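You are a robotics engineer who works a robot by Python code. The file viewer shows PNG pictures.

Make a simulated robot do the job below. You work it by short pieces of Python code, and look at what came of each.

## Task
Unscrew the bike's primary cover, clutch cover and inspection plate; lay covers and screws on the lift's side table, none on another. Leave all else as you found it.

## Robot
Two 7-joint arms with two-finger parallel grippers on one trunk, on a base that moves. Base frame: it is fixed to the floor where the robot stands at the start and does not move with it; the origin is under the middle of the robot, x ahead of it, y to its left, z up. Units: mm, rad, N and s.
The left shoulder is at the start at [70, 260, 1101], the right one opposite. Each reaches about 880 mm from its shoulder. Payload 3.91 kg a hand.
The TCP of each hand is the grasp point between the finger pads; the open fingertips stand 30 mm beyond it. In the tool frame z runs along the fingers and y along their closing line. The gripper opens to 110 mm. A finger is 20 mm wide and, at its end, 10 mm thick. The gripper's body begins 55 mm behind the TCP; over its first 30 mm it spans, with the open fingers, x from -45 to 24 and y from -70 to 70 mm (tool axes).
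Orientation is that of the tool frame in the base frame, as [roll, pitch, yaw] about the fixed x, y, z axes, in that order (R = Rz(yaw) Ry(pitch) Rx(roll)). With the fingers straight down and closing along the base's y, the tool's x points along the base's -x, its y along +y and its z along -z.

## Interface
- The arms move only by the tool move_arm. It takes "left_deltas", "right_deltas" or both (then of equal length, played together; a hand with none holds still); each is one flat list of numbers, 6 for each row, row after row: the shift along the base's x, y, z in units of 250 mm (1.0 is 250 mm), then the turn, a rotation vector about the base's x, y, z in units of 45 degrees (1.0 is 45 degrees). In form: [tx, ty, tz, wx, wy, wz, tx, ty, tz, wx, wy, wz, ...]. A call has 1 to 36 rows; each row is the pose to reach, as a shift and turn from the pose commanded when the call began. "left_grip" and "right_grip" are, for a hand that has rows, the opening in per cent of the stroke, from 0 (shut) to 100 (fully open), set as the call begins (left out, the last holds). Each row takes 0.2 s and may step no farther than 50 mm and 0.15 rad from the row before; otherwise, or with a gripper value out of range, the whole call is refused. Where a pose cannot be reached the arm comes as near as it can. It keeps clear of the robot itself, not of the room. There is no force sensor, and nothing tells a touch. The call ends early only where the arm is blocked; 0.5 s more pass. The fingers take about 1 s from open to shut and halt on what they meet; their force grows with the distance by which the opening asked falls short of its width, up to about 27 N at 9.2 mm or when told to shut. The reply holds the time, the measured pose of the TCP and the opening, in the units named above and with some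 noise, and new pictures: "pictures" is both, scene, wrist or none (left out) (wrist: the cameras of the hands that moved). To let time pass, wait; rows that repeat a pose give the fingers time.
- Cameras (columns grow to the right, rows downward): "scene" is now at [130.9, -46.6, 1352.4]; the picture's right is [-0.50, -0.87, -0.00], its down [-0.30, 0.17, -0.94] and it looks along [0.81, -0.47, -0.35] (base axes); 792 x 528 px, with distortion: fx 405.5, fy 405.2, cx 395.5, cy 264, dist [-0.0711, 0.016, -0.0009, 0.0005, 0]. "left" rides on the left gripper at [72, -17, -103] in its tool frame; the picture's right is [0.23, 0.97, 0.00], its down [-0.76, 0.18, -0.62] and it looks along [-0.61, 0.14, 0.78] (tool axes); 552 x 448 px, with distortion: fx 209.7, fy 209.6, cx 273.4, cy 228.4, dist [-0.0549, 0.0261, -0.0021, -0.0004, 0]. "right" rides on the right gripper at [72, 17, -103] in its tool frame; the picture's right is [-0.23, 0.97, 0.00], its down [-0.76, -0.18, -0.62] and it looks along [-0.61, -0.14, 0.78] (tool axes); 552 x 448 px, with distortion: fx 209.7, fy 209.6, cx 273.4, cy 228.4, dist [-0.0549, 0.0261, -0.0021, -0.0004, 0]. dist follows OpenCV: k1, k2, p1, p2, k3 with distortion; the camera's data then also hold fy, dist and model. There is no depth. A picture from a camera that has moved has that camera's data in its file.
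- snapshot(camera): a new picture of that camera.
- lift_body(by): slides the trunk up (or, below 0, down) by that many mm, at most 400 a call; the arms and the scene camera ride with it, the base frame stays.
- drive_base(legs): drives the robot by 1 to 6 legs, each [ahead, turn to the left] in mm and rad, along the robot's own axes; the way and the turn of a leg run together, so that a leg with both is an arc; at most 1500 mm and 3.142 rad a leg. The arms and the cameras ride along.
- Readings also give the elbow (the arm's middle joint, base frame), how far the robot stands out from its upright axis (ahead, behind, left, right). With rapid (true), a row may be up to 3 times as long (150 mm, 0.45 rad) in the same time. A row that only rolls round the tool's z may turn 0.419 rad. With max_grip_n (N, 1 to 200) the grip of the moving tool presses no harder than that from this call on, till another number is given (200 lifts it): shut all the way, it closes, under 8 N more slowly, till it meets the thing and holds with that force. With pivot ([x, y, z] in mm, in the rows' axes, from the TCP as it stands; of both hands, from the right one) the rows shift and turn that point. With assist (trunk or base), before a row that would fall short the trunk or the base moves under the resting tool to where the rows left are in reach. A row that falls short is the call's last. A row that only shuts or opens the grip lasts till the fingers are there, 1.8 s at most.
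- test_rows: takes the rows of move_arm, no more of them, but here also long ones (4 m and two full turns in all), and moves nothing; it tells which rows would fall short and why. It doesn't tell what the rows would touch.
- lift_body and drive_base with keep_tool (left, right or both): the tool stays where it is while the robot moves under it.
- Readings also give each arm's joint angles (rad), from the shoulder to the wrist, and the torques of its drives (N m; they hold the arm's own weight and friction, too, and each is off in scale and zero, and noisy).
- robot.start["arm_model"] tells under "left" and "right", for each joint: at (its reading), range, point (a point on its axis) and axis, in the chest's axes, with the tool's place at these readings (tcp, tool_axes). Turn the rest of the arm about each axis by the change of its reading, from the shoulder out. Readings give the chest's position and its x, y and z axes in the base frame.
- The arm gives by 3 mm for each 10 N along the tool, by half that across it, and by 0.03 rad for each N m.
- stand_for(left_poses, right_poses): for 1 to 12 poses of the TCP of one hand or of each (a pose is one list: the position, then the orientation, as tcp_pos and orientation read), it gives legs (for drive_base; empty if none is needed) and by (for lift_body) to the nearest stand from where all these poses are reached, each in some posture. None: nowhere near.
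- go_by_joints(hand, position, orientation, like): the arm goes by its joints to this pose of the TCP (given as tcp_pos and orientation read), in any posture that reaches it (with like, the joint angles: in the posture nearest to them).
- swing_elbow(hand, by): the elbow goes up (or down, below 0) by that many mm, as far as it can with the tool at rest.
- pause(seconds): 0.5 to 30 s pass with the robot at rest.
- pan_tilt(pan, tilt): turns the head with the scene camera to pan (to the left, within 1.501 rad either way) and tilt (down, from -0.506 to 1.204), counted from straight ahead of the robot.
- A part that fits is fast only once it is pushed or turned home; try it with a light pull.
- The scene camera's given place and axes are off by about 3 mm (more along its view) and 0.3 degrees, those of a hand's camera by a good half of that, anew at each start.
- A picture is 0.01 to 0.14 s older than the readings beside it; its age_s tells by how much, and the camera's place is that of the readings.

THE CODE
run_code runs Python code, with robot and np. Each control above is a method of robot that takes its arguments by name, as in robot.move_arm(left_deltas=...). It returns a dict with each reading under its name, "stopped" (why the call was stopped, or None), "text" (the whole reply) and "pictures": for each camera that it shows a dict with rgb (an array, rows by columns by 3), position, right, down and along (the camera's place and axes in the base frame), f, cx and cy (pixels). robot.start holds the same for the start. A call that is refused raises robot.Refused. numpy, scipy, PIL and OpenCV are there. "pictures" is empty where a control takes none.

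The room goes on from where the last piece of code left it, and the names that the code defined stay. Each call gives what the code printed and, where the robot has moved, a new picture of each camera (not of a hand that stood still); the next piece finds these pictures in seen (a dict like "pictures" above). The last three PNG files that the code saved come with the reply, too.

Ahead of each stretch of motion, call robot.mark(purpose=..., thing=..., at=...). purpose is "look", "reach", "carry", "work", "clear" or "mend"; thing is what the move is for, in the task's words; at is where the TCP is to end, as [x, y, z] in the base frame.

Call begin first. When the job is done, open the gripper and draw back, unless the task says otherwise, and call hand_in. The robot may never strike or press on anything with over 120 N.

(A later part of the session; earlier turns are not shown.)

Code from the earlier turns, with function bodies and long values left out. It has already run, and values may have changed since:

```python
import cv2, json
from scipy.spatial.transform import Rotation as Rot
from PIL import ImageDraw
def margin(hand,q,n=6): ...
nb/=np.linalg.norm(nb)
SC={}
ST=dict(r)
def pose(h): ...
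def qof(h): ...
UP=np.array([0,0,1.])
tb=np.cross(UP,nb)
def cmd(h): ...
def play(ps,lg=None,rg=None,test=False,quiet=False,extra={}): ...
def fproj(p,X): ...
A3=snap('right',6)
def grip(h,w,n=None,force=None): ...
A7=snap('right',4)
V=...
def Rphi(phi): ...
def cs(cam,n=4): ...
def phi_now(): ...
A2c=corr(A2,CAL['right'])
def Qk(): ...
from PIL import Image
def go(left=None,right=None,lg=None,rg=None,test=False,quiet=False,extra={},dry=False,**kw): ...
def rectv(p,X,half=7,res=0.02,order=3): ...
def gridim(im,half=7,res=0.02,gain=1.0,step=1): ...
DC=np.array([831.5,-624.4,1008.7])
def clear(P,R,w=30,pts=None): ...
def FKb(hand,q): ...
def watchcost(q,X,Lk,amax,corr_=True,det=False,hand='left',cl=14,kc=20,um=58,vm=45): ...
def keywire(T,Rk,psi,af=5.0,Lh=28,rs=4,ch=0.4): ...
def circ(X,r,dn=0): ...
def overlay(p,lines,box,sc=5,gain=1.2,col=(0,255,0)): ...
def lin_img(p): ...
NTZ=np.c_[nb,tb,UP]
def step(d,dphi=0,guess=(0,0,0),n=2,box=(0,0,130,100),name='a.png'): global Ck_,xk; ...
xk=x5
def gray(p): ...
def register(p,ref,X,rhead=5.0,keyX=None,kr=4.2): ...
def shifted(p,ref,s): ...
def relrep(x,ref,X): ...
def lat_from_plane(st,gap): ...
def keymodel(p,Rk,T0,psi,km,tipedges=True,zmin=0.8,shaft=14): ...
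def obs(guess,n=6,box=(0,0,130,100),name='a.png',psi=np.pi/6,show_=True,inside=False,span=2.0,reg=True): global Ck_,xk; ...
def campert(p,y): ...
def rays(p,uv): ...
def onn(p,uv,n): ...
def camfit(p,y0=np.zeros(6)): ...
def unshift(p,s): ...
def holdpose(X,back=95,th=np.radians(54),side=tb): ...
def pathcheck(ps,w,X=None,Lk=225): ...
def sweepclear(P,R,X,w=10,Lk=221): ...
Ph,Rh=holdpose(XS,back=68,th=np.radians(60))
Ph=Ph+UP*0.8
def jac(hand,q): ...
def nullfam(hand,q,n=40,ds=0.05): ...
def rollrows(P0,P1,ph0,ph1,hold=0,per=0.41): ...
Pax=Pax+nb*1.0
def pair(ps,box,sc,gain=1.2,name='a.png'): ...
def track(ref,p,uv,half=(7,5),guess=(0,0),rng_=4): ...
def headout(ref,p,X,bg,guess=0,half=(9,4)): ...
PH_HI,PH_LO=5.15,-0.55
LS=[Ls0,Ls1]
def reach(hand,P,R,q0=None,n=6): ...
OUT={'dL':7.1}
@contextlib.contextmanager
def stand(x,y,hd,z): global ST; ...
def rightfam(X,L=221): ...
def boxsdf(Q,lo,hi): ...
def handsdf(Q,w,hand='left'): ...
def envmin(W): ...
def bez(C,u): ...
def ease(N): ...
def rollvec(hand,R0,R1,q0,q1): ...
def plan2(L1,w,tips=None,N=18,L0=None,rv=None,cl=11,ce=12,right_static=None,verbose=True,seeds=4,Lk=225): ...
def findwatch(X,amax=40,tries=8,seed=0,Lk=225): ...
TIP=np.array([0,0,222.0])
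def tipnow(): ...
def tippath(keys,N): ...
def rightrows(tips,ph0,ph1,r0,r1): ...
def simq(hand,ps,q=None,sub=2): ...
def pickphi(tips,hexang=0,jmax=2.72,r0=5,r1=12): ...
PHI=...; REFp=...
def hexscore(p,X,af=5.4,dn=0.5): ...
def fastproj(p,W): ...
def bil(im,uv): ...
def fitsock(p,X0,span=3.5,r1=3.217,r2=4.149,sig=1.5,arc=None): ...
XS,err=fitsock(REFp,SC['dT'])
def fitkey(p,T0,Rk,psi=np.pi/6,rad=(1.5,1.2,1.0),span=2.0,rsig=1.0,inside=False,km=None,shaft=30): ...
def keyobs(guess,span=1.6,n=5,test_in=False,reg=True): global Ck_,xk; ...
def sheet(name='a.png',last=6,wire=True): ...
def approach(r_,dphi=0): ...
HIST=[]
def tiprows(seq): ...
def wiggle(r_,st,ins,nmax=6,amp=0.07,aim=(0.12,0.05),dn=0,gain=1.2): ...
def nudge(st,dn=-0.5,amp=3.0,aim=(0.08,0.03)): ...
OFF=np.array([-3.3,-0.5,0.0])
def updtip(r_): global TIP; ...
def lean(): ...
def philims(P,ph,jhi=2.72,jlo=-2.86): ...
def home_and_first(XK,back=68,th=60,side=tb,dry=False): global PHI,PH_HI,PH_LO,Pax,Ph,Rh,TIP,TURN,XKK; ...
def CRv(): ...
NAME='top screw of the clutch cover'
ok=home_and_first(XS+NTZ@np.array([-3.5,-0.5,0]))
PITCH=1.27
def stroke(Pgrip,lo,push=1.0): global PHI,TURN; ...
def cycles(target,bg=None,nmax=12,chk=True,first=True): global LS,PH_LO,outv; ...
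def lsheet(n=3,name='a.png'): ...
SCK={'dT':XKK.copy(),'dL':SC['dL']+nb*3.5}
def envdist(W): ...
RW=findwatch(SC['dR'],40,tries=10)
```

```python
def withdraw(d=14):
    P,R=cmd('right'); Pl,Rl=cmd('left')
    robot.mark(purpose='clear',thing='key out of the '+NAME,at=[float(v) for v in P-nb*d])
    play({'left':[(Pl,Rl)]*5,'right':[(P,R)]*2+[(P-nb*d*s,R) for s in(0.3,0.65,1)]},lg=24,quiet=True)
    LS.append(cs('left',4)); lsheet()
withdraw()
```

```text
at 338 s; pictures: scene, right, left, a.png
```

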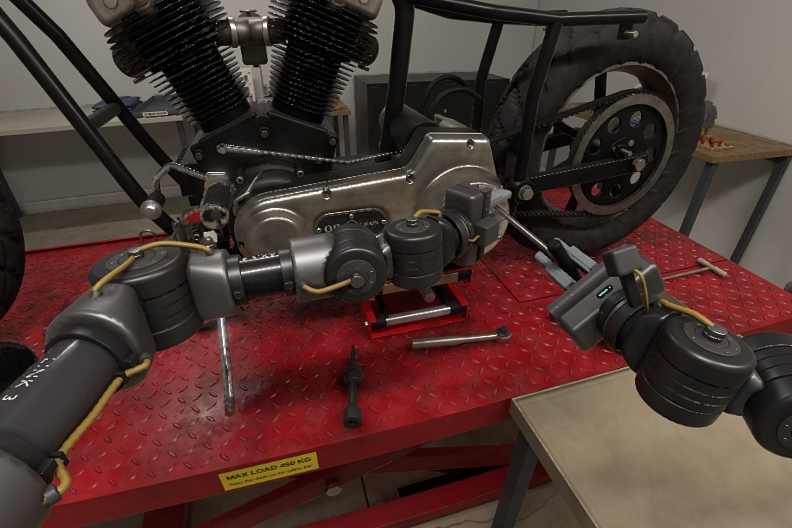

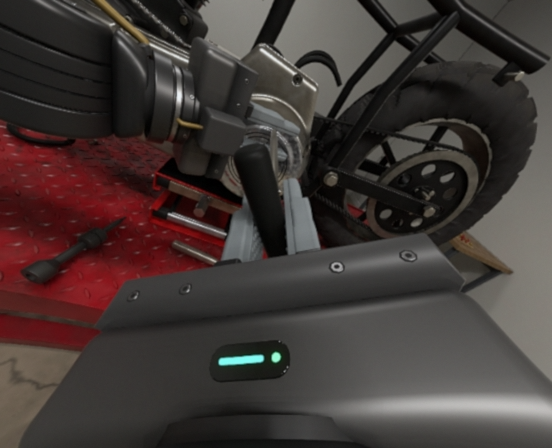

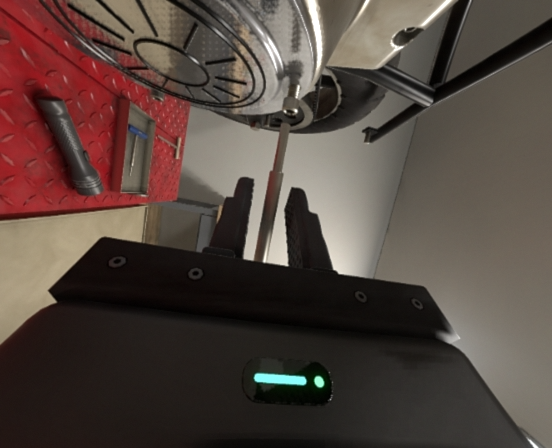

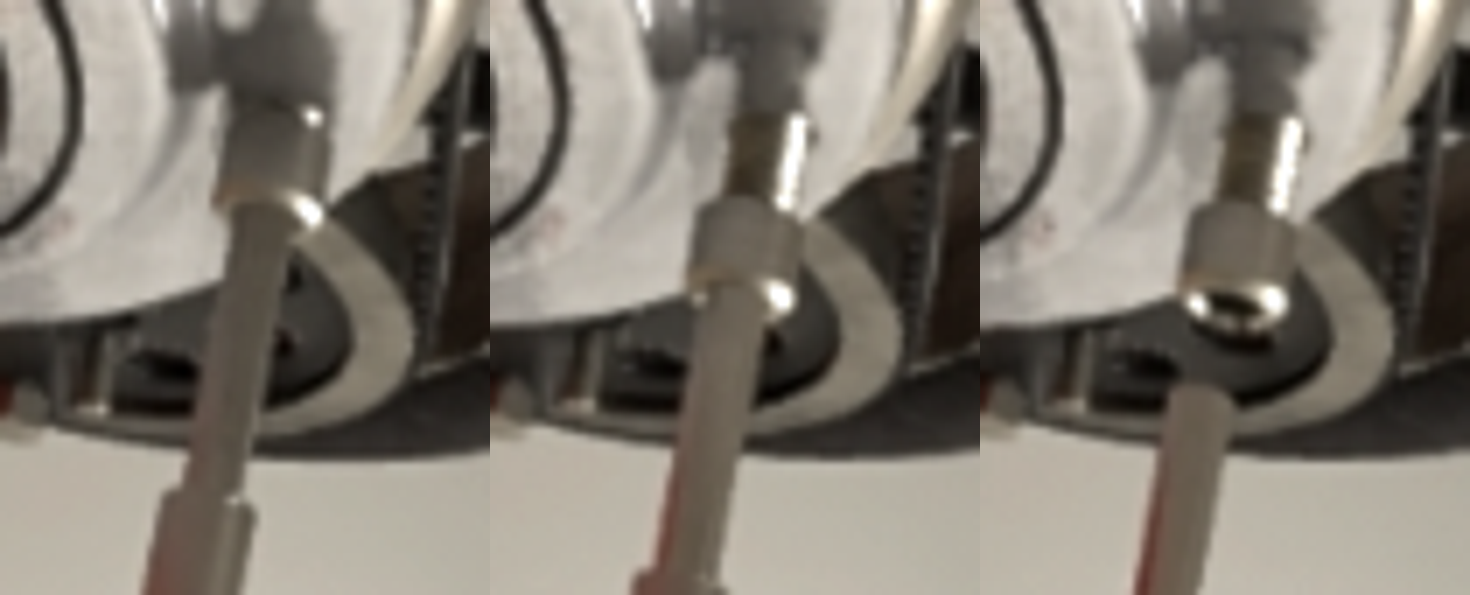

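```python
def travel(X,qw,name,via=(),gap=16,nt=8,w=24,N=None,hold=0,dry=False):
    """pure roll first, then the key goes to X (over the tip positions in via); the left hand to its watch qw"""
    global PHI,NAME,REFp,HIST
    T0=tipnow(); PW,RWm,_=FKb('left',qw); Tn=X-nb*gap; pts_=[T0]+list(via)+[Tn]
    q=simq('right',[(T-Rphi(PHI)@TIP,Rphi(PHI)) for T in tippath([(i*4,p) for i,p in enumerate(pts_)],4*len(pts_)-4)])[-1]
    top=PHI+(2.62-q[6])/0.96; ph=np.floor(top/(np.pi/3))*np.pi/3
    for it in range(3):
        P0=cmd('right')[0]; jm=PHI+(2.75-qof('right')[6])/0.96; ph1=min(ph,jm)
        r1=rollrows(P0,P0,PHI,ph1) if abs(ph1-PHI)>0.02 else []; r1+=[(P0,Rphi(ph1))]*hold
        n2=max(nt,int(np.ceil(abs(ph-ph1)/0.14))); L=np.r_[0,np.cumsum(np.linalg.norm(np.diff(pts_,axis=0),axis=1))]
        tp=tippath([(n2*l/L[-1],p) for l,p in zip(L,pts_)],n2); tp[-1]=Tn
        r2=[(T-Rphi(a)@TIP,Rphi(a)) for T,a in zip(tp[1:],np.linspace(ph1,ph,n2+1)[1:])]
        Q=simq('right',r1+r2)
        if Q[:,6].max()<2.85: break
        ph-=np.pi/3
    rr=r1+r2; tips=np.r_[np.tile(T0,(len(r1)+1,1)),tp[1:]]
    if N and N>len(rr): tips=np.r_[tips,np.tile(Tn,(N-len(rr),1))]; rr+=[rr[-1]]*(N-len(rr))
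    ez=min(FKb('right',q)[2][3][2] for q in Q)
    print('phi',round(PHI,2),'->',round(ph,2),'rows',len(r1),len(r2),'right q',Q[-1].round(2),'min elbow z',round(ez),'margin',round(min(margin('right',q) for q in Q),2),'tip env',envmin(tp).min().round())
    P0,R0=cmd('left'); pl_,info=plan2((PW,RWm),w,tips,len(rr),rv=rollvec('left',R0,RWm,qof('left'),qw))
    Ql=simq('left',pl_); print('left q',Ql[-1].round(2),'margin',round(min(margin('left',q,7) for q in Ql),2),'elbow',FKb('left',Ql[-1])[2][3].round())
    if dry or info['key']<6.5 or info['env']<7.5 or ez<850 or info['rstep']>0.148 or info['step']>49: print('NOT MOVED'); return False
    r=play({'left':pl_,'right':rr},test=True)
    if 'short' in r['text']: return False
    NAME=name; robot.mark(purpose='reach',thing=name+' with the key',at=[float(v) for v in rr[-1][0]])
    r=play({'left':pl_,'right':rr},quiet=True); PHI=ph
    REFp=cs('left',10); HIST=[]
    return not r['stopped']
def survey(X,span=3.5,gain=1.4):
    global XS,xk,rel0
    XS,err=fitsock(REFp,X,span=span); print('socket',((XS-X)@NTZ).round(2),err,'hex',np.round(hexscore(REFp,XS),2))
    Pq,Rq=pose('right'); Tg=Pq+Rq@TIP
    x,e,ok=fitkey(REFp,Tg+(XS-X)*0.7-UP*1.5,Rq@Qk(),span=4.5,rsig=3); rel0=(x[:3]-XS)@NTZ; xk=x; print('key',rel0.round(2),'kin',((Tg-XS)@NTZ).round(1),round(e,2),round(ok,2),x[3:].round(3))
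    u,v=fproj(REFp,XS)[0]; box=(0,0,280,190) if u<276 else (272,0,552,190)
    a=overlay(REFp,keywire(x[:3],Rq@Qk()@Rot.from_rotvec([x[4],x[5],0]).as_matrix(),x[3],ch=0,Lh=28,rs=4.34)[1:]+[circ(XS,3.217),circ(XS,4.149)],box,4,gain=gain)
    b=gridim(rectv(REFp,XS,half=7.6),half=7.6,gain=gain); I=Image.new('RGB',(a.width+b.width,a.height)); I.paste(a,(0,0)); I.paste(b,(a.width,0)); I.save('a.png')
if travel(SC['dR'],RW[1][1],'right screw of the clutch cover',via=[(tipnow()+SC['dR'])/2-nb*18]): survey(SC['dR'])
```

```text
phi -6.97 -> -2.09 rows 12 8 right q [ 1.31  0.82 -1.78  2.09  0.58 -0.7   2.16] min elbow z 1022 margin 0.29 tip env 5.0
{'key': np.float64(6.7), 'env': np.float64(13.6), 'hand': np.float64(39.6), 'step': 25, 'rstep': 0.102}
left q [ 1.54 -0.05 -2.17  0.88  0.14 -0.21 -1.24] margin 0.35 elbow [ 578. -299. 1070.]
every row is in reach
socket [ 3.38 -1.78 -1.24] (0.095, 41) hex [0.7  0.15]
key [-19.28   3.93   1.24] kin [-18.8   2.3   1.2] 0.18 0.96 [ 0.513 -0.003 -0.01 ]
at 343 s; pictures: scene, right, left, a.png
```

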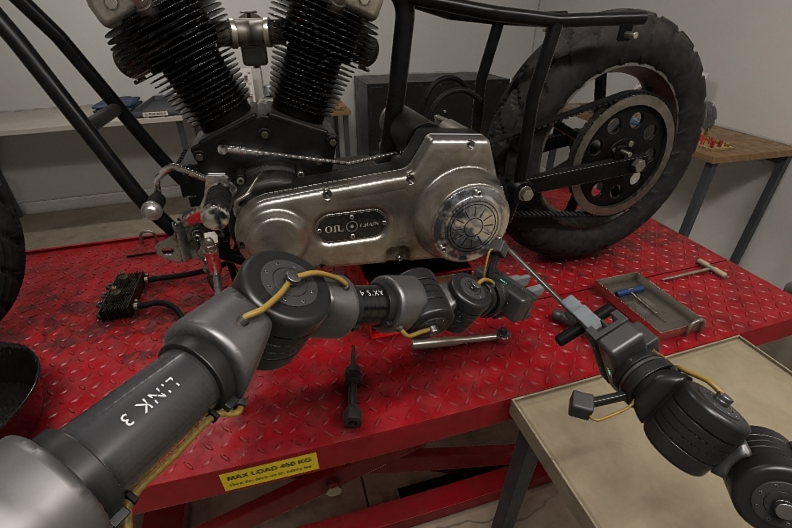

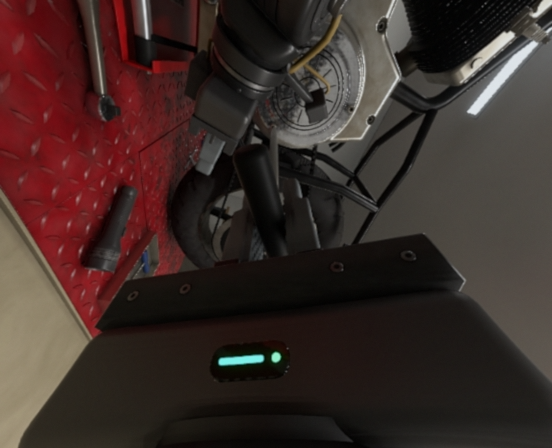

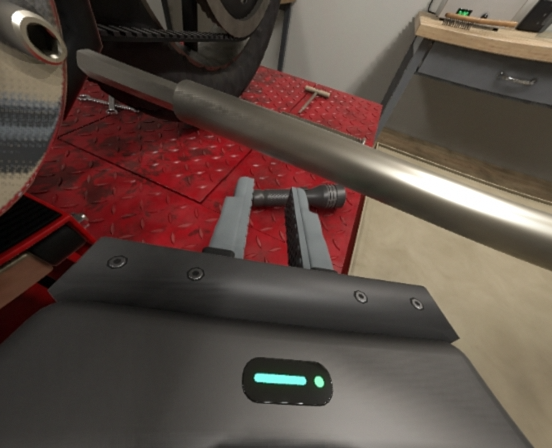

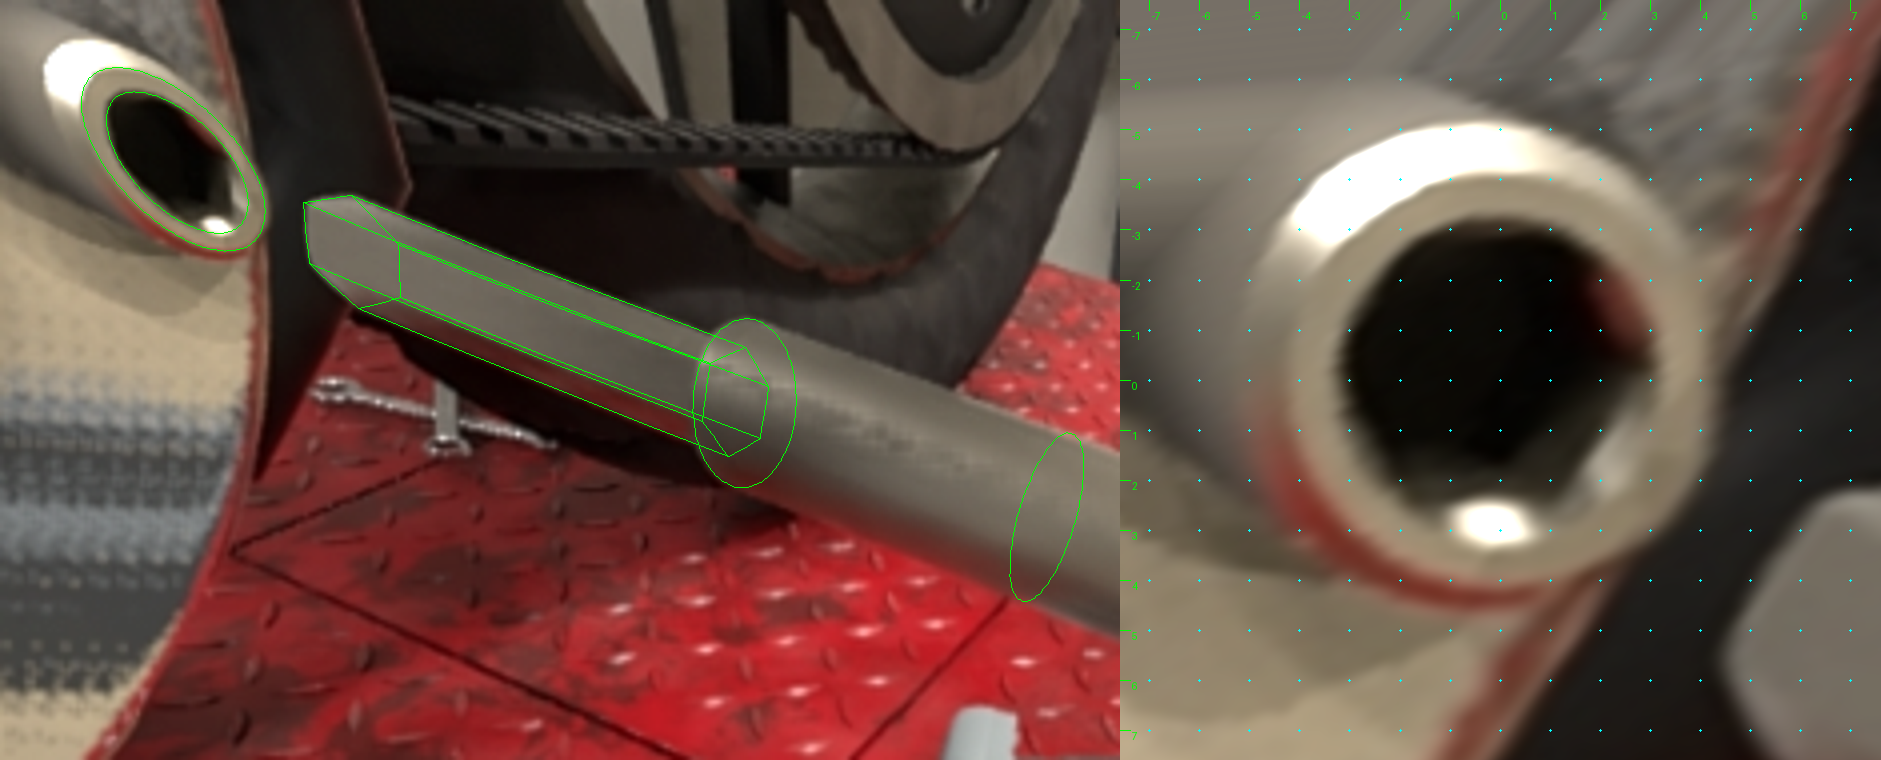

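```python
def leanmove(d,ln,n=3):
    """shift the tip by d and set the key's lean (handle toward t,z; degrees)"""
    P,R=cmd('right'); T=P+R@TIP; a0=R@Qk()[:,2]; a1=NTZ@np.r_[1,-np.tan(np.radians(ln))]; a1/=np.linalg.norm(a1); c=np.cross(a0,a1); out=[]
    for s in np.arange(1,n+1)/n:
        Rn=Rot.from_rotvec(c*s).as_matrix()@R; out.append((T+s*NTZ@np.array(d,float)-Rn@TIP,Rn))
    return play({'right':out},quiet=True)
AIM=np.array([0.12,0.06])
def depth_of(st): v=CRv(); d=st@v/(v@v); return d,np.linalg.norm(st-d*v)
def land(r_,ln=(-3,0),tg=(0.6,0.05)):
    global OFF
    OFF=np.zeros(3); updtip(r_)
    leanmove([-3-r_[0],tg[0]-r_[1],tg[1]-r_[2]+0.3],ln,n=3); r_,st,_=keyobs([-3,tg[0],tg[1]],span=2.2); updtip(r_)
    if np.hypot(r_[1]-tg[0],r_[2]-tg[1])>1.2 or r_[0]<-4.5:
        tiprows([([-2.5-r_[0],tg[0]-r_[1],tg[1]-r_[2]+0.1],0)]); r_,st,_=keyobs([-2.5,tg[0],tg[1]]); updtip(r_)
    d=np.array([0.9-r_[0],tg[0]-r_[1],tg[1]-r_[2]+0.2]); tiprows([(d*0.6,0),(d,0)])
    return keyobs([0,tg[0],tg[1]],test_in=True)
def seatloop(r_,st,ins,nmax=8):
    dn=-0.3; amp=3.0; tested=None
    for i in range(nmax):
        if ins: break
        if r_[0]<-1.1:      # off the face
            updtip(r_); tiprows([([0.6-r_[0],0.4-r_[1],0.1-r_[2]],0)]); print('land',end=''); r_,st,ins=keyobs([0,0.4,0],test_in=True); dn=-0.2; continue
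        updtip(np.r_[0,st]); dp,pe=depth_of(st)
        if i>0 and (0.4<dp and pe<0.25 or np.linalg.norm(st-AIM)<0.17) and (tested is None or np.linalg.norm(st-tested)>0.15):
            tested=st.copy(); tiprows([([1.8,0,0],0)]); print('push',end=''); r_,st,ins=keyobs([0,st[0],st[1]],test_in=True); dn=-1.8; continue
        v=AIM-st; v=v/np.linalg.norm(v)*amp; s0=st
        tiprows([([dn,v[0],v[1]+0.3],0)]); print('nudge',end=''); r_,st,ins=keyobs([0,st[0]*0.3,st[1]*0.3],test_in=True,span=2.0)
        if np.linalg.norm(st-s0)>0.12: dn=0.1; amp=2.4
        else: dn=-0.4; amp=3.0
    print('lean',lean()); return r_,st,ins
robot.mark(purpose='work',thing='seat the key in the '+NAME,at=[float(v) for v in cmd('right')[0]+nb*22])
r_,st,ins=land(rel0); r_,st,ins=seatloop(r_,st,ins); sheet()
```

```text
rel [-3.8   0.77 -0.19] plane [-1.3  -1.33] e 0.17 ok 0.94 kin n -5.2 cmd [-3.1  0.1  0.4] tq4 3.46 
 rel [-0.84  0.14  0.06] plane [-0.31 -0.18] e 0.21 ok 0.93 kin n -2.7 cmd [ 1.6 -0.3  1.1] tq4 1.27 
nudge rel [-0.34 -0.09 -0.02] plane [-0.27 -0.12] e 0.19 ok 0.96 kin n -1.1 cmd [1.4 0.9 2.1] tq4 2.27 
nudge rel [-1.08  0.32  0.13] plane [-0.25 -0.18] e 0.2 ok 0.95 kin n -2.1 cmd [1.  3.1 1. ] tq4 2.28 
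nudge rel [-0.92  0.3   0.09] plane [-0.19 -0.17] e 0.21 ok 0.96 kin n -3.3 cmd [0.7 3.6 3.3] tq4 2.13 
nudge rel [-0.97  0.35  0.11] plane [-0.16 -0.17] e 0.19 ok 0.95 kin n -3.0 cmd [0.3 3.4 3.8] tq4 2.58 
nudge rel [-1.6   0.71  0.26] plane [-0.14 -0.2 ] e 0.2 ok 0.96 kin n -2.4 cmd [-0.1  3.8  3.2] tq4 2.24 
land rel [-0.51  0.12  0.03] plane [-0.14 -0.11] e 0.21 ok 0.95 kin n -1.4 cmd [2.1 1.4 2.4] tq4 2.05 
nudge rel [-0.27  0.04 -0.02] plane [-0.1 -0.1] e 0.21 ok 0.96 kin n -1.6 cmd [1.8 2.3 2.7] tq4 2.13 
nudge rel [-0.98  0.46  0.15] plane [-0.06 -0.13] e 0.23 ok 0.95 kin n -1.8 cmd [1.3 3.4 2.8] tq4 2.24 
lean [0.4 2.8]
at 349 s; pictures: scene, right, a.png
```

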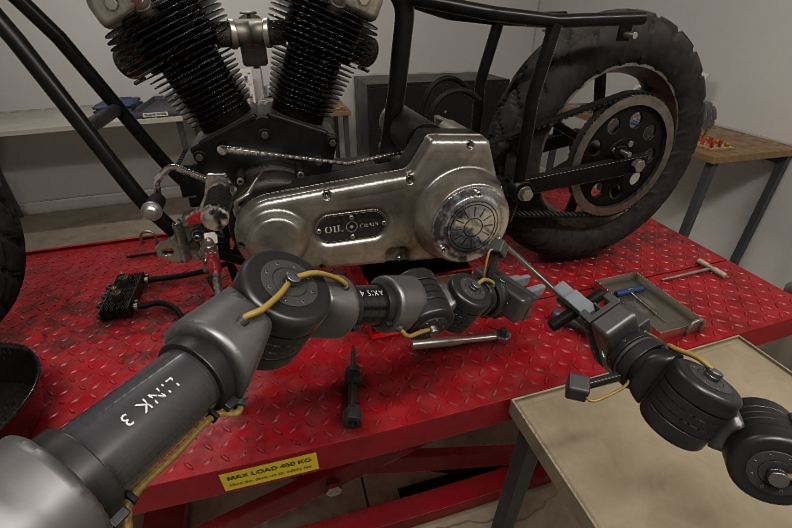

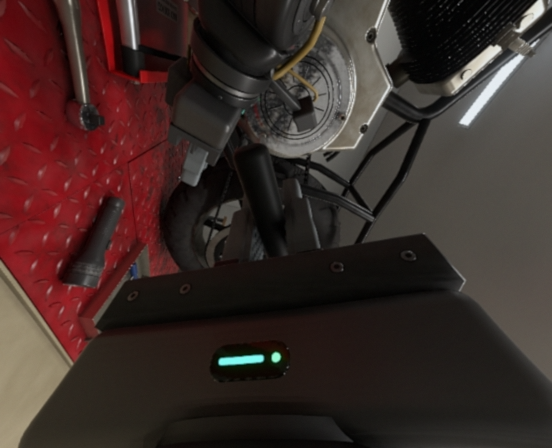

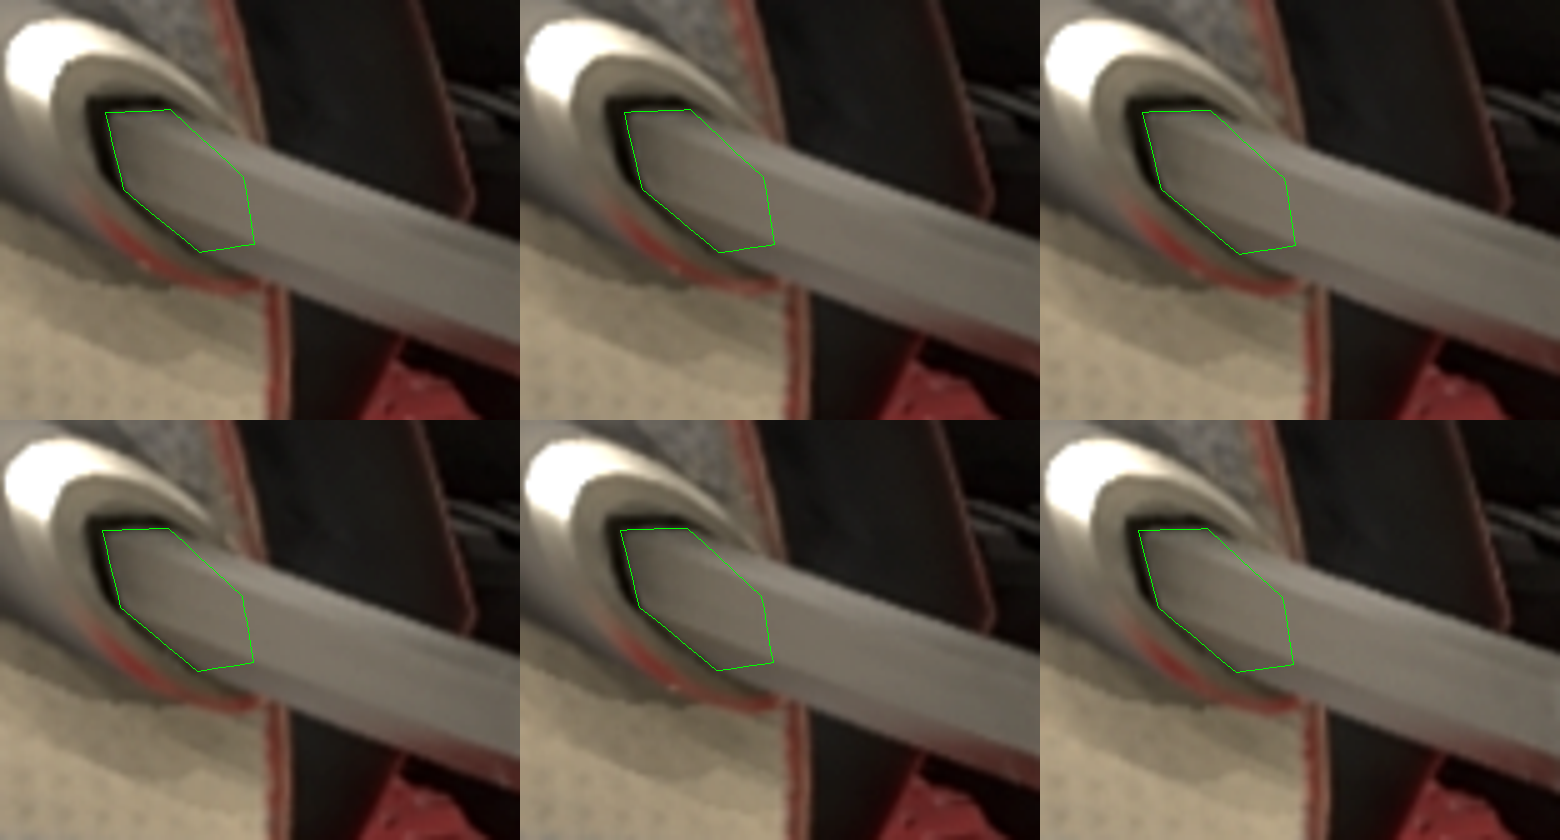

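```python
def kinn(): Pq,Rq=pose('right'); return (Pq+Rq@TIP-XS)@nb
def cmdn(): return (tipnow()-XS)@nb
KN=[]
def seatloop(r_,st,ins,nmax=7,pre=1.7):
    amp=3.0; tested=None; moved=False
    for i in range(nmax):
        if ins: break
        dp,pe=depth_of(st)
        if r_[0]<-1.3 and moved and dp<-0.6:      # off the face
            updtip(r_); pre+=0.6; tiprows([([np.mean(KN)+2.6-cmdn(),0.2-r_[1],0.1-r_[2]],0)]); print('land',end=''); r_,st,ins=keyobs([0,0.2,0],test_in=True); moved=False; continue
        KN.append(kinn()); updtip(np.r_[0,st]); nc=np.mean(KN)
        if moved and (0.35<dp and pe<0.25 or np.linalg.norm(st-AIM)<0.15):
            tiprows([([nc+3.4-cmdn(),0,0],0)]); print('push',end=''); r_,st,ins=keyobs([0,st[0],st[1]],test_in=True); moved=False; continue
        v=AIM-st; v=v/np.linalg.norm(v)*amp; s0=st
        tiprows([([nc+pre-cmdn(),v[0],v[1]+0.3],0)]); print('nudge',round(pre,1),end=''); r_,st,ins=keyobs([0,st[0]*0.3,st[1]*0.3],test_in=True,span=2.0)
        moved=np.linalg.norm(st-s0)>0.15
        if moved: amp=2.4
        else: pre-=0.4; amp=3.0
    print('lean',lean()); return r_,st,ins
KN=[-2.7,-1.1,-2.1,-3.3,-3.0,-2.4,-1.4,-1.6]
r_,st,ins=seatloop(r_,st,ins); sheet()
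```

```text
nudge 1.7 rel [-2.2   1.45  0.78] plane [0.29 0.16] e 0.19 ok 0.88 kin n -1.7 cmd [-0.5  1.9  3. ] tq4 4.1 
push rel [-1.07  0.94  0.57] plane [0.38 0.27] e 0.18 ok 0.88 kin n -0.4 cmd [1.3 1.  2. ] tq4 3.41 
nudge 1.7 rel [-1.2   1.14  0.66] plane [0.51 0.33] e 0.2 ok 0.93 kin n -0.6 cmd [-0.3 -1.6  0.5] tq4 3.27 
nudge 1.3 rel [-1.01  0.69  0.34] plane [0.15 0.05] e 0.18 ok 0.98 kin n -1.7 cmd [-0.5 -3.6 -0. ] tq4 1.96 
push rel [-1.14  0.52  0.34] plane [-0.08  0.02] e 0.18 ok 0.83 kin n 1.4 cmd [ 1.6 -3.5 -0.2] tq4 2.13 
nudge 1.3 rel [-1.43  1.16  0.41] plane [0.41 0.  ] e 0.21 ok 0.9 kin n -1.6 cmd [-0.3  1.1  0.9] tq4 3.45 
push rel [-1.83  1.1   0.46] plane [ 0.14 -0.06] e 0.22 ok 0.92 kin n 1.8 cmd [1.8 0.7 1.6] tq4 3.0 
lean [1.1 3.3]
at 355 s; pictures: scene, right, a.png
```

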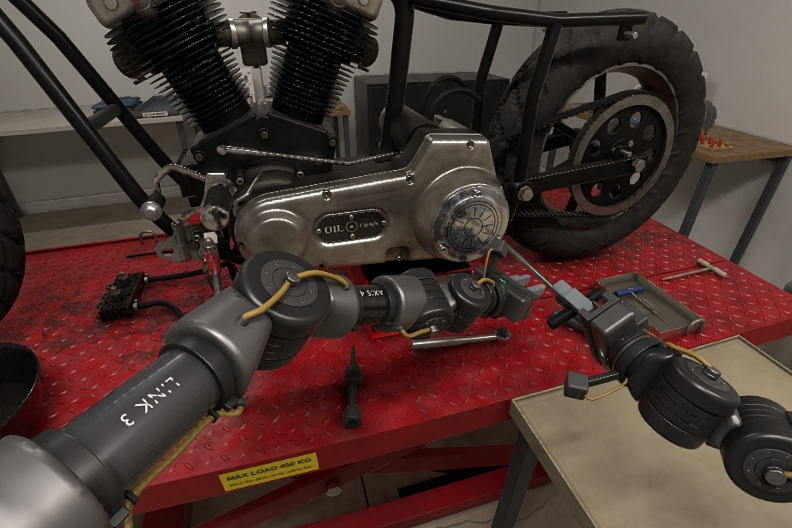

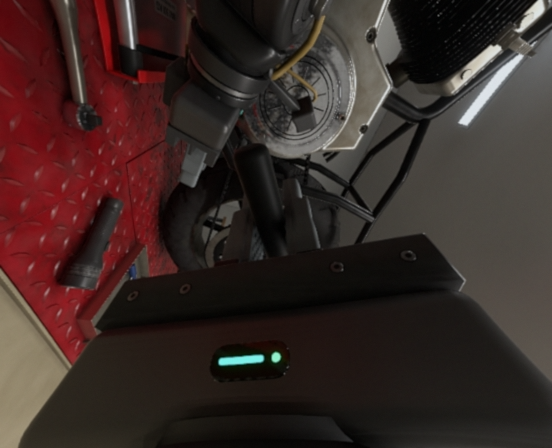

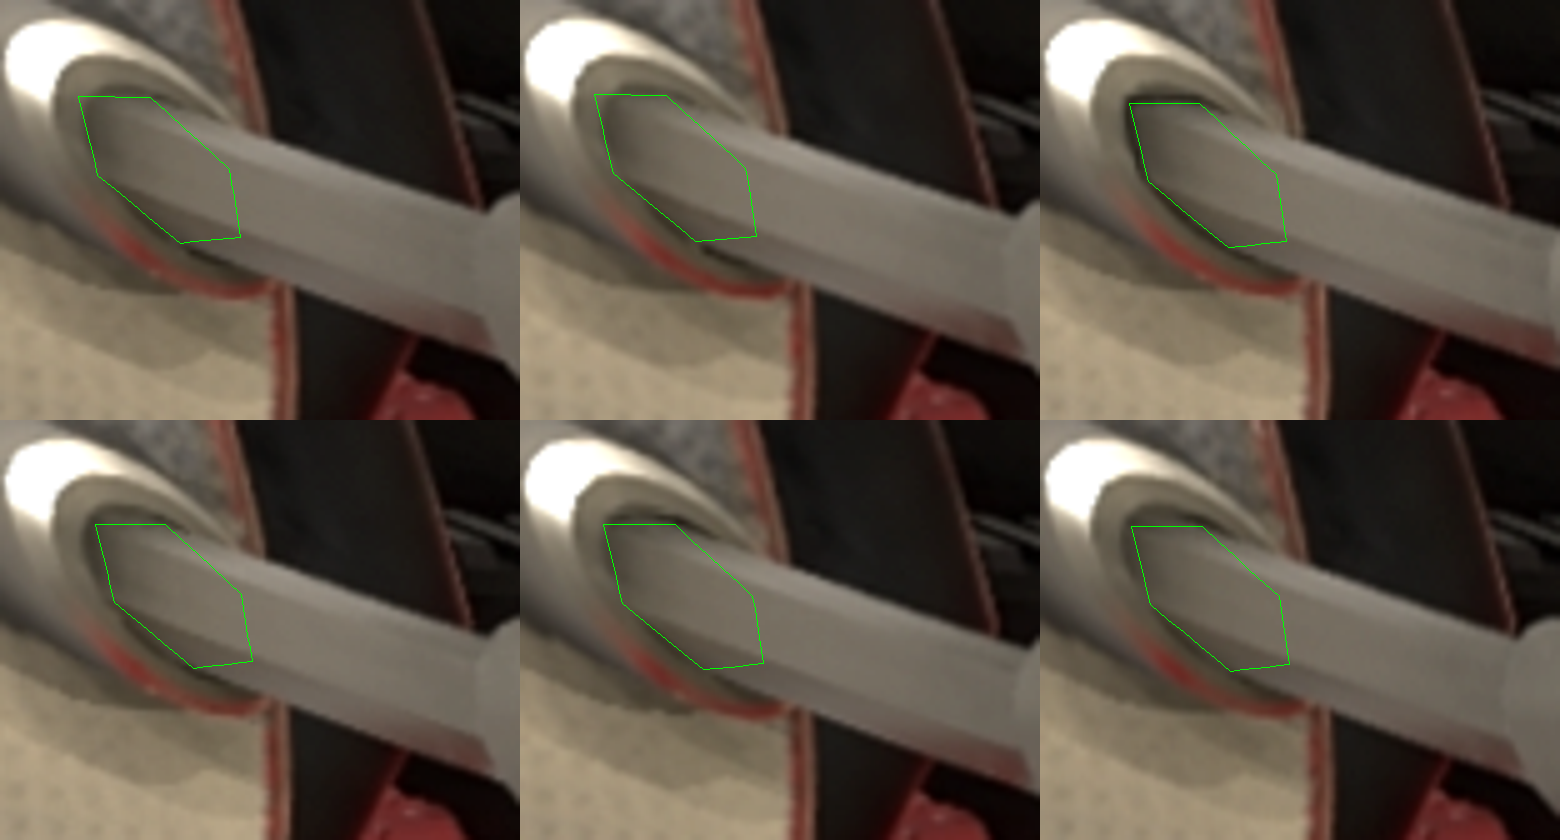

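```python
def recam(p,s):
    """reference camera moved sideways so that the screw falls where it is seen"""
    q=dict(REFp); q['rgb']=p['rgb']; C=np.array(REFp['position']); rv=(XS-C)/np.linalg.norm(XS-C); e1=np.cross(rv,UP); e1/=np.linalg.norm(e1); e2=np.cross(rv,e1)
    J=np.c_[fastproj(REFp,XS+e1*.5)-fastproj(REFp,XS-e1*.5),fastproj(REFp,XS+e2*.5)-fastproj(REFp,XS-e2*.5)]; a=np.linalg.solve(J,s)
    q['position']=C-a[0]*e1-a[1]*e2; return q
def keyobs(guess,span=1.6,n=5,test_in=False,reg=True):
    global xk,Ck_
    p=cs('left',n); s=register(p,REFp,XS) if reg else np.zeros(2); q=recam(p,s); Pq,Rq=pose('right'); Rk=Rq@Qk(); ins=False; kin=(Pq+Rq@TIP-XS)@NTZ
    if test_in:
        g=np.clip(kin[0]-np.mean(KN),0.5,3.5) if KN else 1.0
        x,e,ok=fitkey(q,XS+nb*g,Rk,inside=True,span=2.0,rsig=2); r_,st=relrep(x,q,XS); dp,pe=depth_of(st)
        ins=dp>1.5 and pe<0.4 and (not KN or kin[0]-np.mean(KN)>0.6 or r_[0]>1.0)
    if not ins:
        x,e,ok=fitkey(q,XS+NTZ@np.array(guess,float),Rk,span=span,rsig=1.5); r_,st=relrep(x,q,XS)
    xk,Ck_=x,q; HIST.append((q,x,Rk))
    print(' rel',r_.round(2),'plane',st.round(2),'e',round(e,2),'ok',round(ok,2),'kin n',kin[0].round(1),'cmd',((tipnow()-XS)@NTZ).round(1),'tq4',ST['right_joint torques'][3],('depth %.1f %.2f'%(dp,pe) if test_in else ''),'IN' if ins else '')
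    return r_,st,ins
KN=KN[:8]; r_,st,ins=keyobs([0,0,0],test_in=True)
if ins:
    ok=home_and_first(XS+NTZ@np.array([np.mean(KN),0.5,0.5])); print(ok,TURN,ST['right_elbow'],qof('right'))
```

```text
rel [1.08 0.92 0.28] plane [1.47 0.57] e 0.18 ok 0.96 kin n 1.8 cmd [1.8 0.7 1.6] tq4 3.0 depth 2.6 0.19 IN
limits [-1.5663778429119426, (0.51, array([ 212., -927., 1011.])), -7.384386879592094, (0.03, array([ 283., -892., 1144.]))]
{'key': np.float64(6.8), 'env': np.float64(13.5), 'hand': np.float64(25.4), 'step': 33, 'rstep': 0.15}
{'key': np.float64(6.6), 'env': np.float64(13.9), 'hand': np.float64(26.2), 'step': 27, 'rstep': 0.127}
sweep 24.0 env (26.0, 'dL') left q [ 1.27  0.16 -1.51  1.24  0.24 -0.48 -0.32]
every row is in reach
 rel [3.06 0.69 0.22] plane [2.21 1.06] e 0.18 ok 0.99 kin n 2.5 cmd [4.1 0.5 0.5] tq4 1.83 depth 4.1 0.11 IN
depth 4.08
True 0.8163906474083414 [253.2, -917.9, 1095.8] [ 1.623  0.677 -2.25   1.998  0.817 -0.737 -2.969]
at 359 s; pictures: scene, right, left
```

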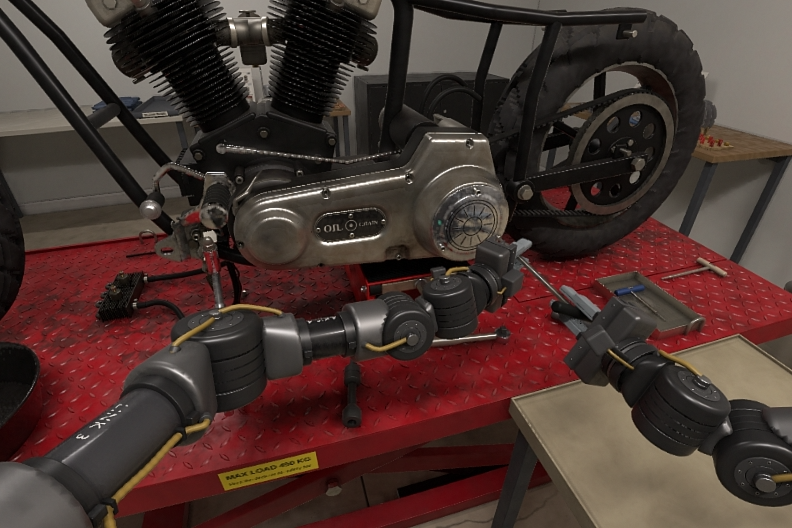

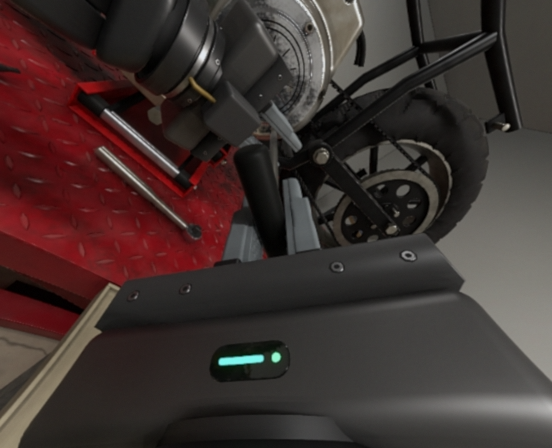

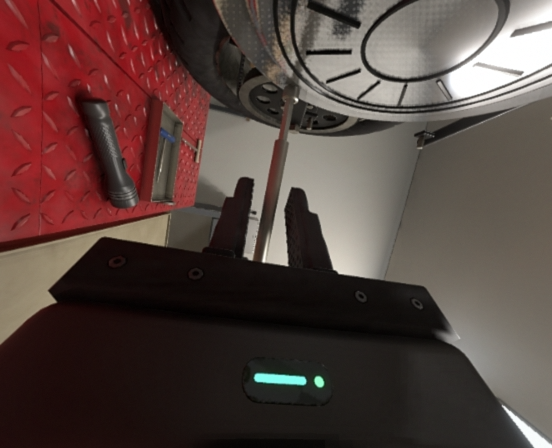

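```python
philims.__defaults__=(2.72,-2.76); PH_LO+=0.13
ok=cycles(5.7,bg=np.array([335.,78.])); print(ok)
if ok: withdraw()
else: lsheet()
```

```text
left t 361.1 pos [ 767.4 -683.6  975.7] err [ 1.8 -0.2 -0.1] rot err [-0.002  0.002  0.001] w 8.0 q [ 1.28  0.16 -1.51  1.24  0.24 -0.48 -0.31]
t 370.6 turns 1.8 elbow 972 1087 w 16.3 8.0 j7 2.653 -2.855 lag [ 3.6 -0.8  0.9] head +1.15 (np.float32(0.04), np.float32(0.0))
t 379.9 turns 2.8 elbow 962 1085 w 16.0 8.1 j7 2.639 -2.852 lag [3.1 1.2 1.2] head +1.21 (np.float32(0.04), np.float32(0.0))
t 388.9 turns 3.8 elbow 971 1088 w 16.0 8.1 j7 2.641 -2.864 lag [ 3.1 -0.5  2.9] head +1.08 (np.float32(0.02), np.float32(0.01))
t 397.9 turns 4.8 elbow 974 1090 w 15.7 8.1 j7 2.641 -2.861 lag [ 3.9 -1.  -0.2] head +1.57 (np.float32(0.02), np.float32(0.01))
t 406.9 turns 5.7 elbow 975 1074 w 15.7 8.1 j7 2.66 -2.278 lag [ 2.8 -0.3  0.6] head +1.19 (np.float32(0.02), np.float32(0.01))
True
at 409 s; pictures: scene, right, a.png
```

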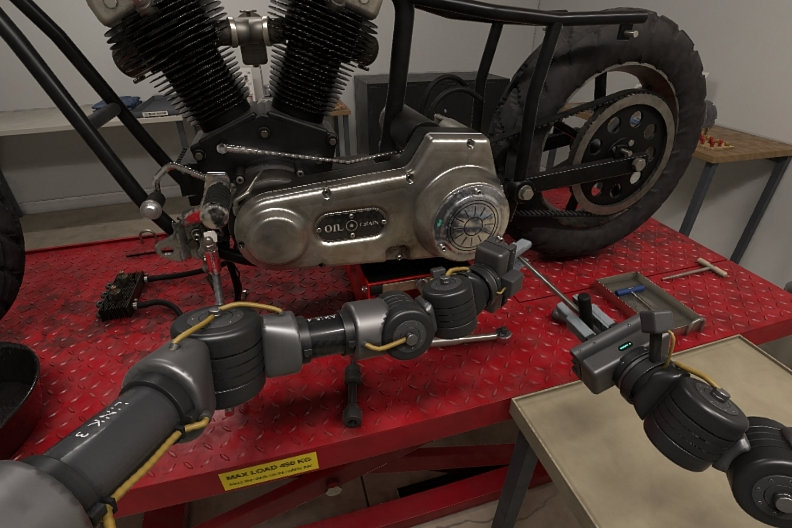

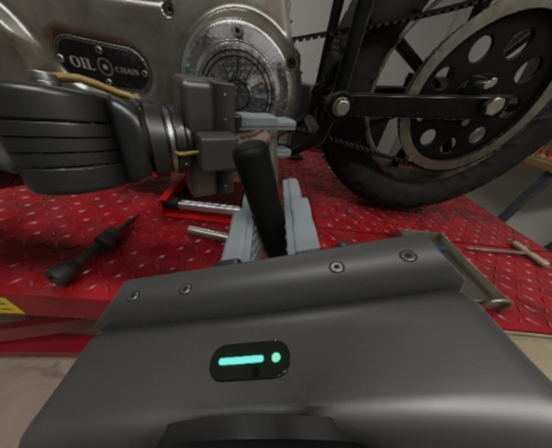

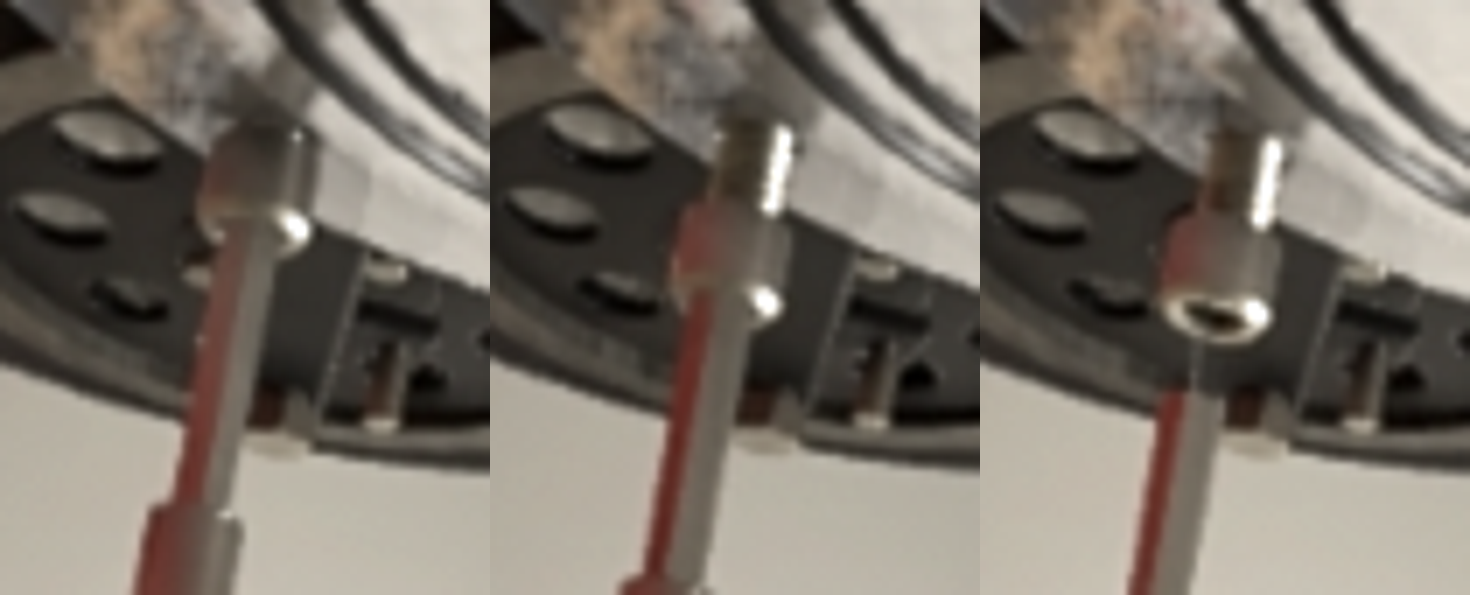

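```python
OUT['dR']=7.3; SCK['dR']=XKK.copy()
WW={}
for k in['toprear','rear','topcorner']:
    WW[k]=findwatch(SC[k],23,tries=8); print(k)
    for c,q in WW[k][:3]: print(round(c,2),q.round(2),watchcost(q,SC[k],225,23,det=True))
cands={k:v for k,v in globals().items() if isinstance(v,dict) and 'rgb' in v and 'position' in v}
for k,v in V.items(): cands['V_'+str(k)]=v
Xb=SC['rear']+UP*(930-SC['rear'][2])+tb*20
for k,p in cands.items():
    c=(np.array(p['position'])-DC)@NTZ
    if c[1]<20 or c[2]<-40: print(k,c.round(),fproj(p,Xb)[0].round(),fproj(p,SC['rear'])[0].round(),p['rgb'].shape[1])
```

```text
toprear
0.45 [ 1.87 -0.02 -1.59  0.66 -0.48 -0.    1.46] {'mmpx': array([0.21, 0.39]), 'uv': (492, 79), 'ang': 23, 'env': 44, 'key': 20, 'hand': 25, 'mg': np.float64(0.38), 'P': array([ 836., -694., 1200.]), 'z': array([ 0.53, -0.81, -0.25]), 'x': array([ 0.13,  0.36, -0.92]), 'elbow': array([ 565., -290., 1209.]), 'pen': np.float64(0.0)}
0.45 [ 1.64  0.1  -1.12  0.94 -0.36 -0.34  1.24] {'mmpx': array([0.19, 0.4 ]), 'uv': (492, 45), 'ang': 23, 'env': 60, 'key': 20, 'hand': 36, 'mg': np.float64(0.5), 'P': array([ 838., -669., 1229.]), 'z': array([ 0.58, -0.81, -0.01]), 'x': array([ 0.09,  0.07, -0.99]), 'elbow': array([ 598., -251., 1140.]), 'pen': np.float64(0.0)}
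0.45 [ 1.75  0.02 -1.21  0.74 -0.51 -0.26  1.28] {'mmpx': array([0.18, 0.4 ]), 'uv': (492, 45), 'ang': 23, 'env': 60, 'key': 20, 'hand': 38, 'mg': np.float64(0.42), 'P': array([ 841., -683., 1223.]), 'z': array([ 0.59, -0.8 , -0.15]), 'x': array([ 0.06,  0.23, -0.97]), 'elbow': array([ 580., -278., 1179.]), 'pen': 0.0}
rear
0.46 [ 1.56 -0.13 -1.21  0.56 -0.17 -0.16  1.05] {'mmpx': array([0.19, 0.4 ]), 'uv': (489, 45), 'ang': 23, 'env': 14, 'key': 20, 'hand': 25, 'mg': np.float64(0.27), 'P': array([ 845., -739., 1136.]), 'z': array([ 0.58, -0.81, -0.03]), 'x': array([ 0.15,  0.14, -0.98]), 'elbow': array([ 559., -330., 1107.]), 'pen': 0.0}
1.11 [ 1.33 -0.13 -1.97  0.66  0.63 -0.43 -1.55] {'mmpx': array([0.4 , 0.69]), 'uv': (135, 43), 'ang': 28, 'env': 14, 'key': 57, 'hand': 25, 'mg': np.float64(0.27), 'P': array([ 797., -723.,  976.]), 'z': array([ 0.64, -0.72,  0.25]), 'x': array([-0.17,  0.18,  0.97]), 'elbow': array([ 547., -324., 1000.]), 'pen': np.float64(6.03)}
3.75 [ 1.5  -0.15 -1.81  0.39 -0.    0.22 -1.6 ] {'mmpx': array([0.21, 0.35]), 'uv': (58, 90), 'ang': 31, 'env': -45, 'key': 28, 'hand': 25, 'mg': np.float64(0.25), 'P': array([ 842., -731.,  988.]), 'z': array([ 0.41, -0.89, -0.19]), 'x': array([-0.09, -0.25,  0.96]), 'elbow': array([ 553., -336., 1066.]), 'pen': np.float64(66.61)}
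topcorner
0.45 [ 1.4   0.45 -1.08  1.5  -0.21 -0.45  1.17] {'mmpx': array([0.19, 0.39]), 'uv': (488, 45), 'ang': 23, 'env': 20, 'key': 20, 'hand': 25, 'mg': np.float64(0.85), 'P': array([ 820., -553., 1173.]), 'z': array([ 0.57, -0.81,  0.1 ]), 'x': array([ 0.18,  0.01, -0.98]), 'elbow': array([ 622., -119., 1055.]), 'pen': 0.0}
0.46 [ 1.59  0.39 -1.16  1.35 -0.52 -0.45  1.38] {'mmpx': array([0.19, 0.4 ]), 'uv': (488, 45), 'ang': 23, 'env': 19, 'key': 20, 'hand': 38, 'mg': np.float64(0.79), 'P': array([ 831., -572., 1171.]), 'z': array([ 0.59, -0.79, -0.14]), 'x': array([ 0.06,  0.21, -0.98]), 'elbow': array([ 624., -144., 1117.]), 'pen': 0.0}
0.46 [ 1.59  0.39 -1.16  1.33 -0.54 -0.4   1.39] {'mmpx': array([0.2, 0.4]), 'uv': (492, 58), 'ang': 23, 'env': 15, 'key': 20, 'hand': 39, 'mg': np.float64(0.79), 'P': array([ 831., -573., 1169.]), 'z': array([ 0.57, -0.81, -0.15]), 'x': array([ 0.04,  0.21, -0.98]), 'elbow': array([ 624., -145., 1117.]), 'pen': 0.0}
p [-61. 187. -48.] [243.  67.] [344. 106.] 552
Rr [-339.  -18.  -29.] [332.  34.] [246.  -5.] 552
P4r [-662. -209.  284.] [488. 273.] [524. 320.] 552
A1 [-251.  -68.   74.] [286. 179.] [283.  89.] 552
A2 [-176.  -85.   50.] [273. 190.] [264.  72.] 552
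A3 [-407. -130. -123.] [256. -11.] [171. -22.] 552
L1 [-169.   71. -102.] [123. 343.] [-200.  658.] 552
A4 [-407. -130. -124.] [256. -12.] [171. -23.] 552
L2 [-149.   45. -165.] [ 59. 456.] [-5162.  6321.] 552
A5 [-407. -131. -124.] [256. -12.] [170. -23.] 552
A6 [-408. -130. -124.] [255. -11.] [171. -22.] 552
A7 [-319.  -98. -122.] [244. -36.] [130. -53.] 552
A8 [-319.  -98. -123.] [245. -35.] [131. -49.] 552
A9 [-319.  -99. -123.] [244. -34.] [131. -48.] 552
B1 [-352.  130.  -62.] [232. 163.] [283. 191.] 552
B2 [-331.   57. -105.] [203.  85.] [205. 161.] 552
A2c [-179.  -85.   52.] [273. 190.] [264.  74.] 552
A1c [-254.  -68.   77.] [286. 179.] [283.  90.] 552
Ck_ [-81. -16. -10.] [ -6. 128.] [-3666997. -4694342.] 552
REFp [-81. -15. -10.] [ -4. 127.] [-3405506. -4388316.] 552
L5 [-101.  186.  -48.] [245.  62.] [341. 101.] 552
Ls0 [-61. 187. -47.] [242.  67.] [344. 105.] 552
Ls1 [-61. 187. -47.] [242.  66.] [344. 105.] 552
Traceback (most recent call last):
  File "code163", line 11, in <module>
    c=(np.array(p['position'])-DC)@NTZ
                ~^^^^^^^^^^^^
TypeError: tuple indices must be integers or slices, not str
at 409 s; pictures: none, as the robot has not moved
```

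```python
def faceview(p,n=826,t0=-830,t1=-250,z0=880,z1=1180,res=0.4,gain=1.5):
    tt,zz=np.meshgrid(np.arange(t1,t0,-res),np.arange(z1,z0,-res)); W=n*nb+tt[...,None]*tb+zz[...,None]*UP
    im=cv2.remap(p['rgb'],*[a.astype(np.float32) for a in np.moveaxis(fastproj(p,W),-1,0)],cv2.INTER_CUBIC)
    I=Image.fromarray(np.clip(255*(im/255*gain)**0.8,0,255).astype(np.uint8)); d=ImageDraw.Draw(I)
    for t in range(int(np.ceil(t0/20)*20),t1,20): x=(t1-t)/res; d.line([(x,0),(x,8)],fill=(0,255,0)); d.text((x-10,9),str(t),fill=(0,255,0))
    for z in range(int(np.ceil(z0/20)*20),z1,20): y=(z1-z)/res; d.line([(0,y),(8,y)],fill=(0,255,0)); d.text((10,y-5),str(z),fill=(0,255,0))
    return I
def hcat(ims,name):
    I=Image.new('RGB',(sum(i.width for i in ims),max(i.height for i in ims))); x=0
    for im in ims: I.paste(im,(x,0)); x+=im.width
    I.save(name)
hcat([faceview(p,n=829,t1=-640,t0=-830,res=0.35) for p in(A2c,A3,A7)],'a.png')
print({k:((X@NTZ).round(1)).tolist() for k,X in SC.items()})
```

```text
{'topmid': [829.4, -454.9, 1077.1], 'plL': [822.1, -434.8, 1012.2], 'plR': [822.2, -552.3, 1012.2], 'plT': [822.1, -493.7, 1031.1], 'plB': [822.0, -493.8, 993.6], 'botmid': [830.8, -584.1, 927.3], 'botfront': [828.7, -433.6, 937.2], 'front': [829.9, -301.1, 1001.3], 'topcorner': [829.1, -600.8, 1088.5], 'toprear': [829.1, -710.4, 1141.1], 'dT': [766.8, -702.3, 1075.9], 'dL': [767.4, -646.4, 974.8], 'dR': [766.5, -760.1, 975.7], 'rear': [836.3, -776.7, 1055.1], 'c1': [767.0, -732.2, 1008.7], 'c2': [767.0, -672.3, 1008.5], 'c3': [766.8, -702.2, 978.8], 'c4': [766.9, -702.2, 1038.6]}
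at 409 s; pictures: a.png
```

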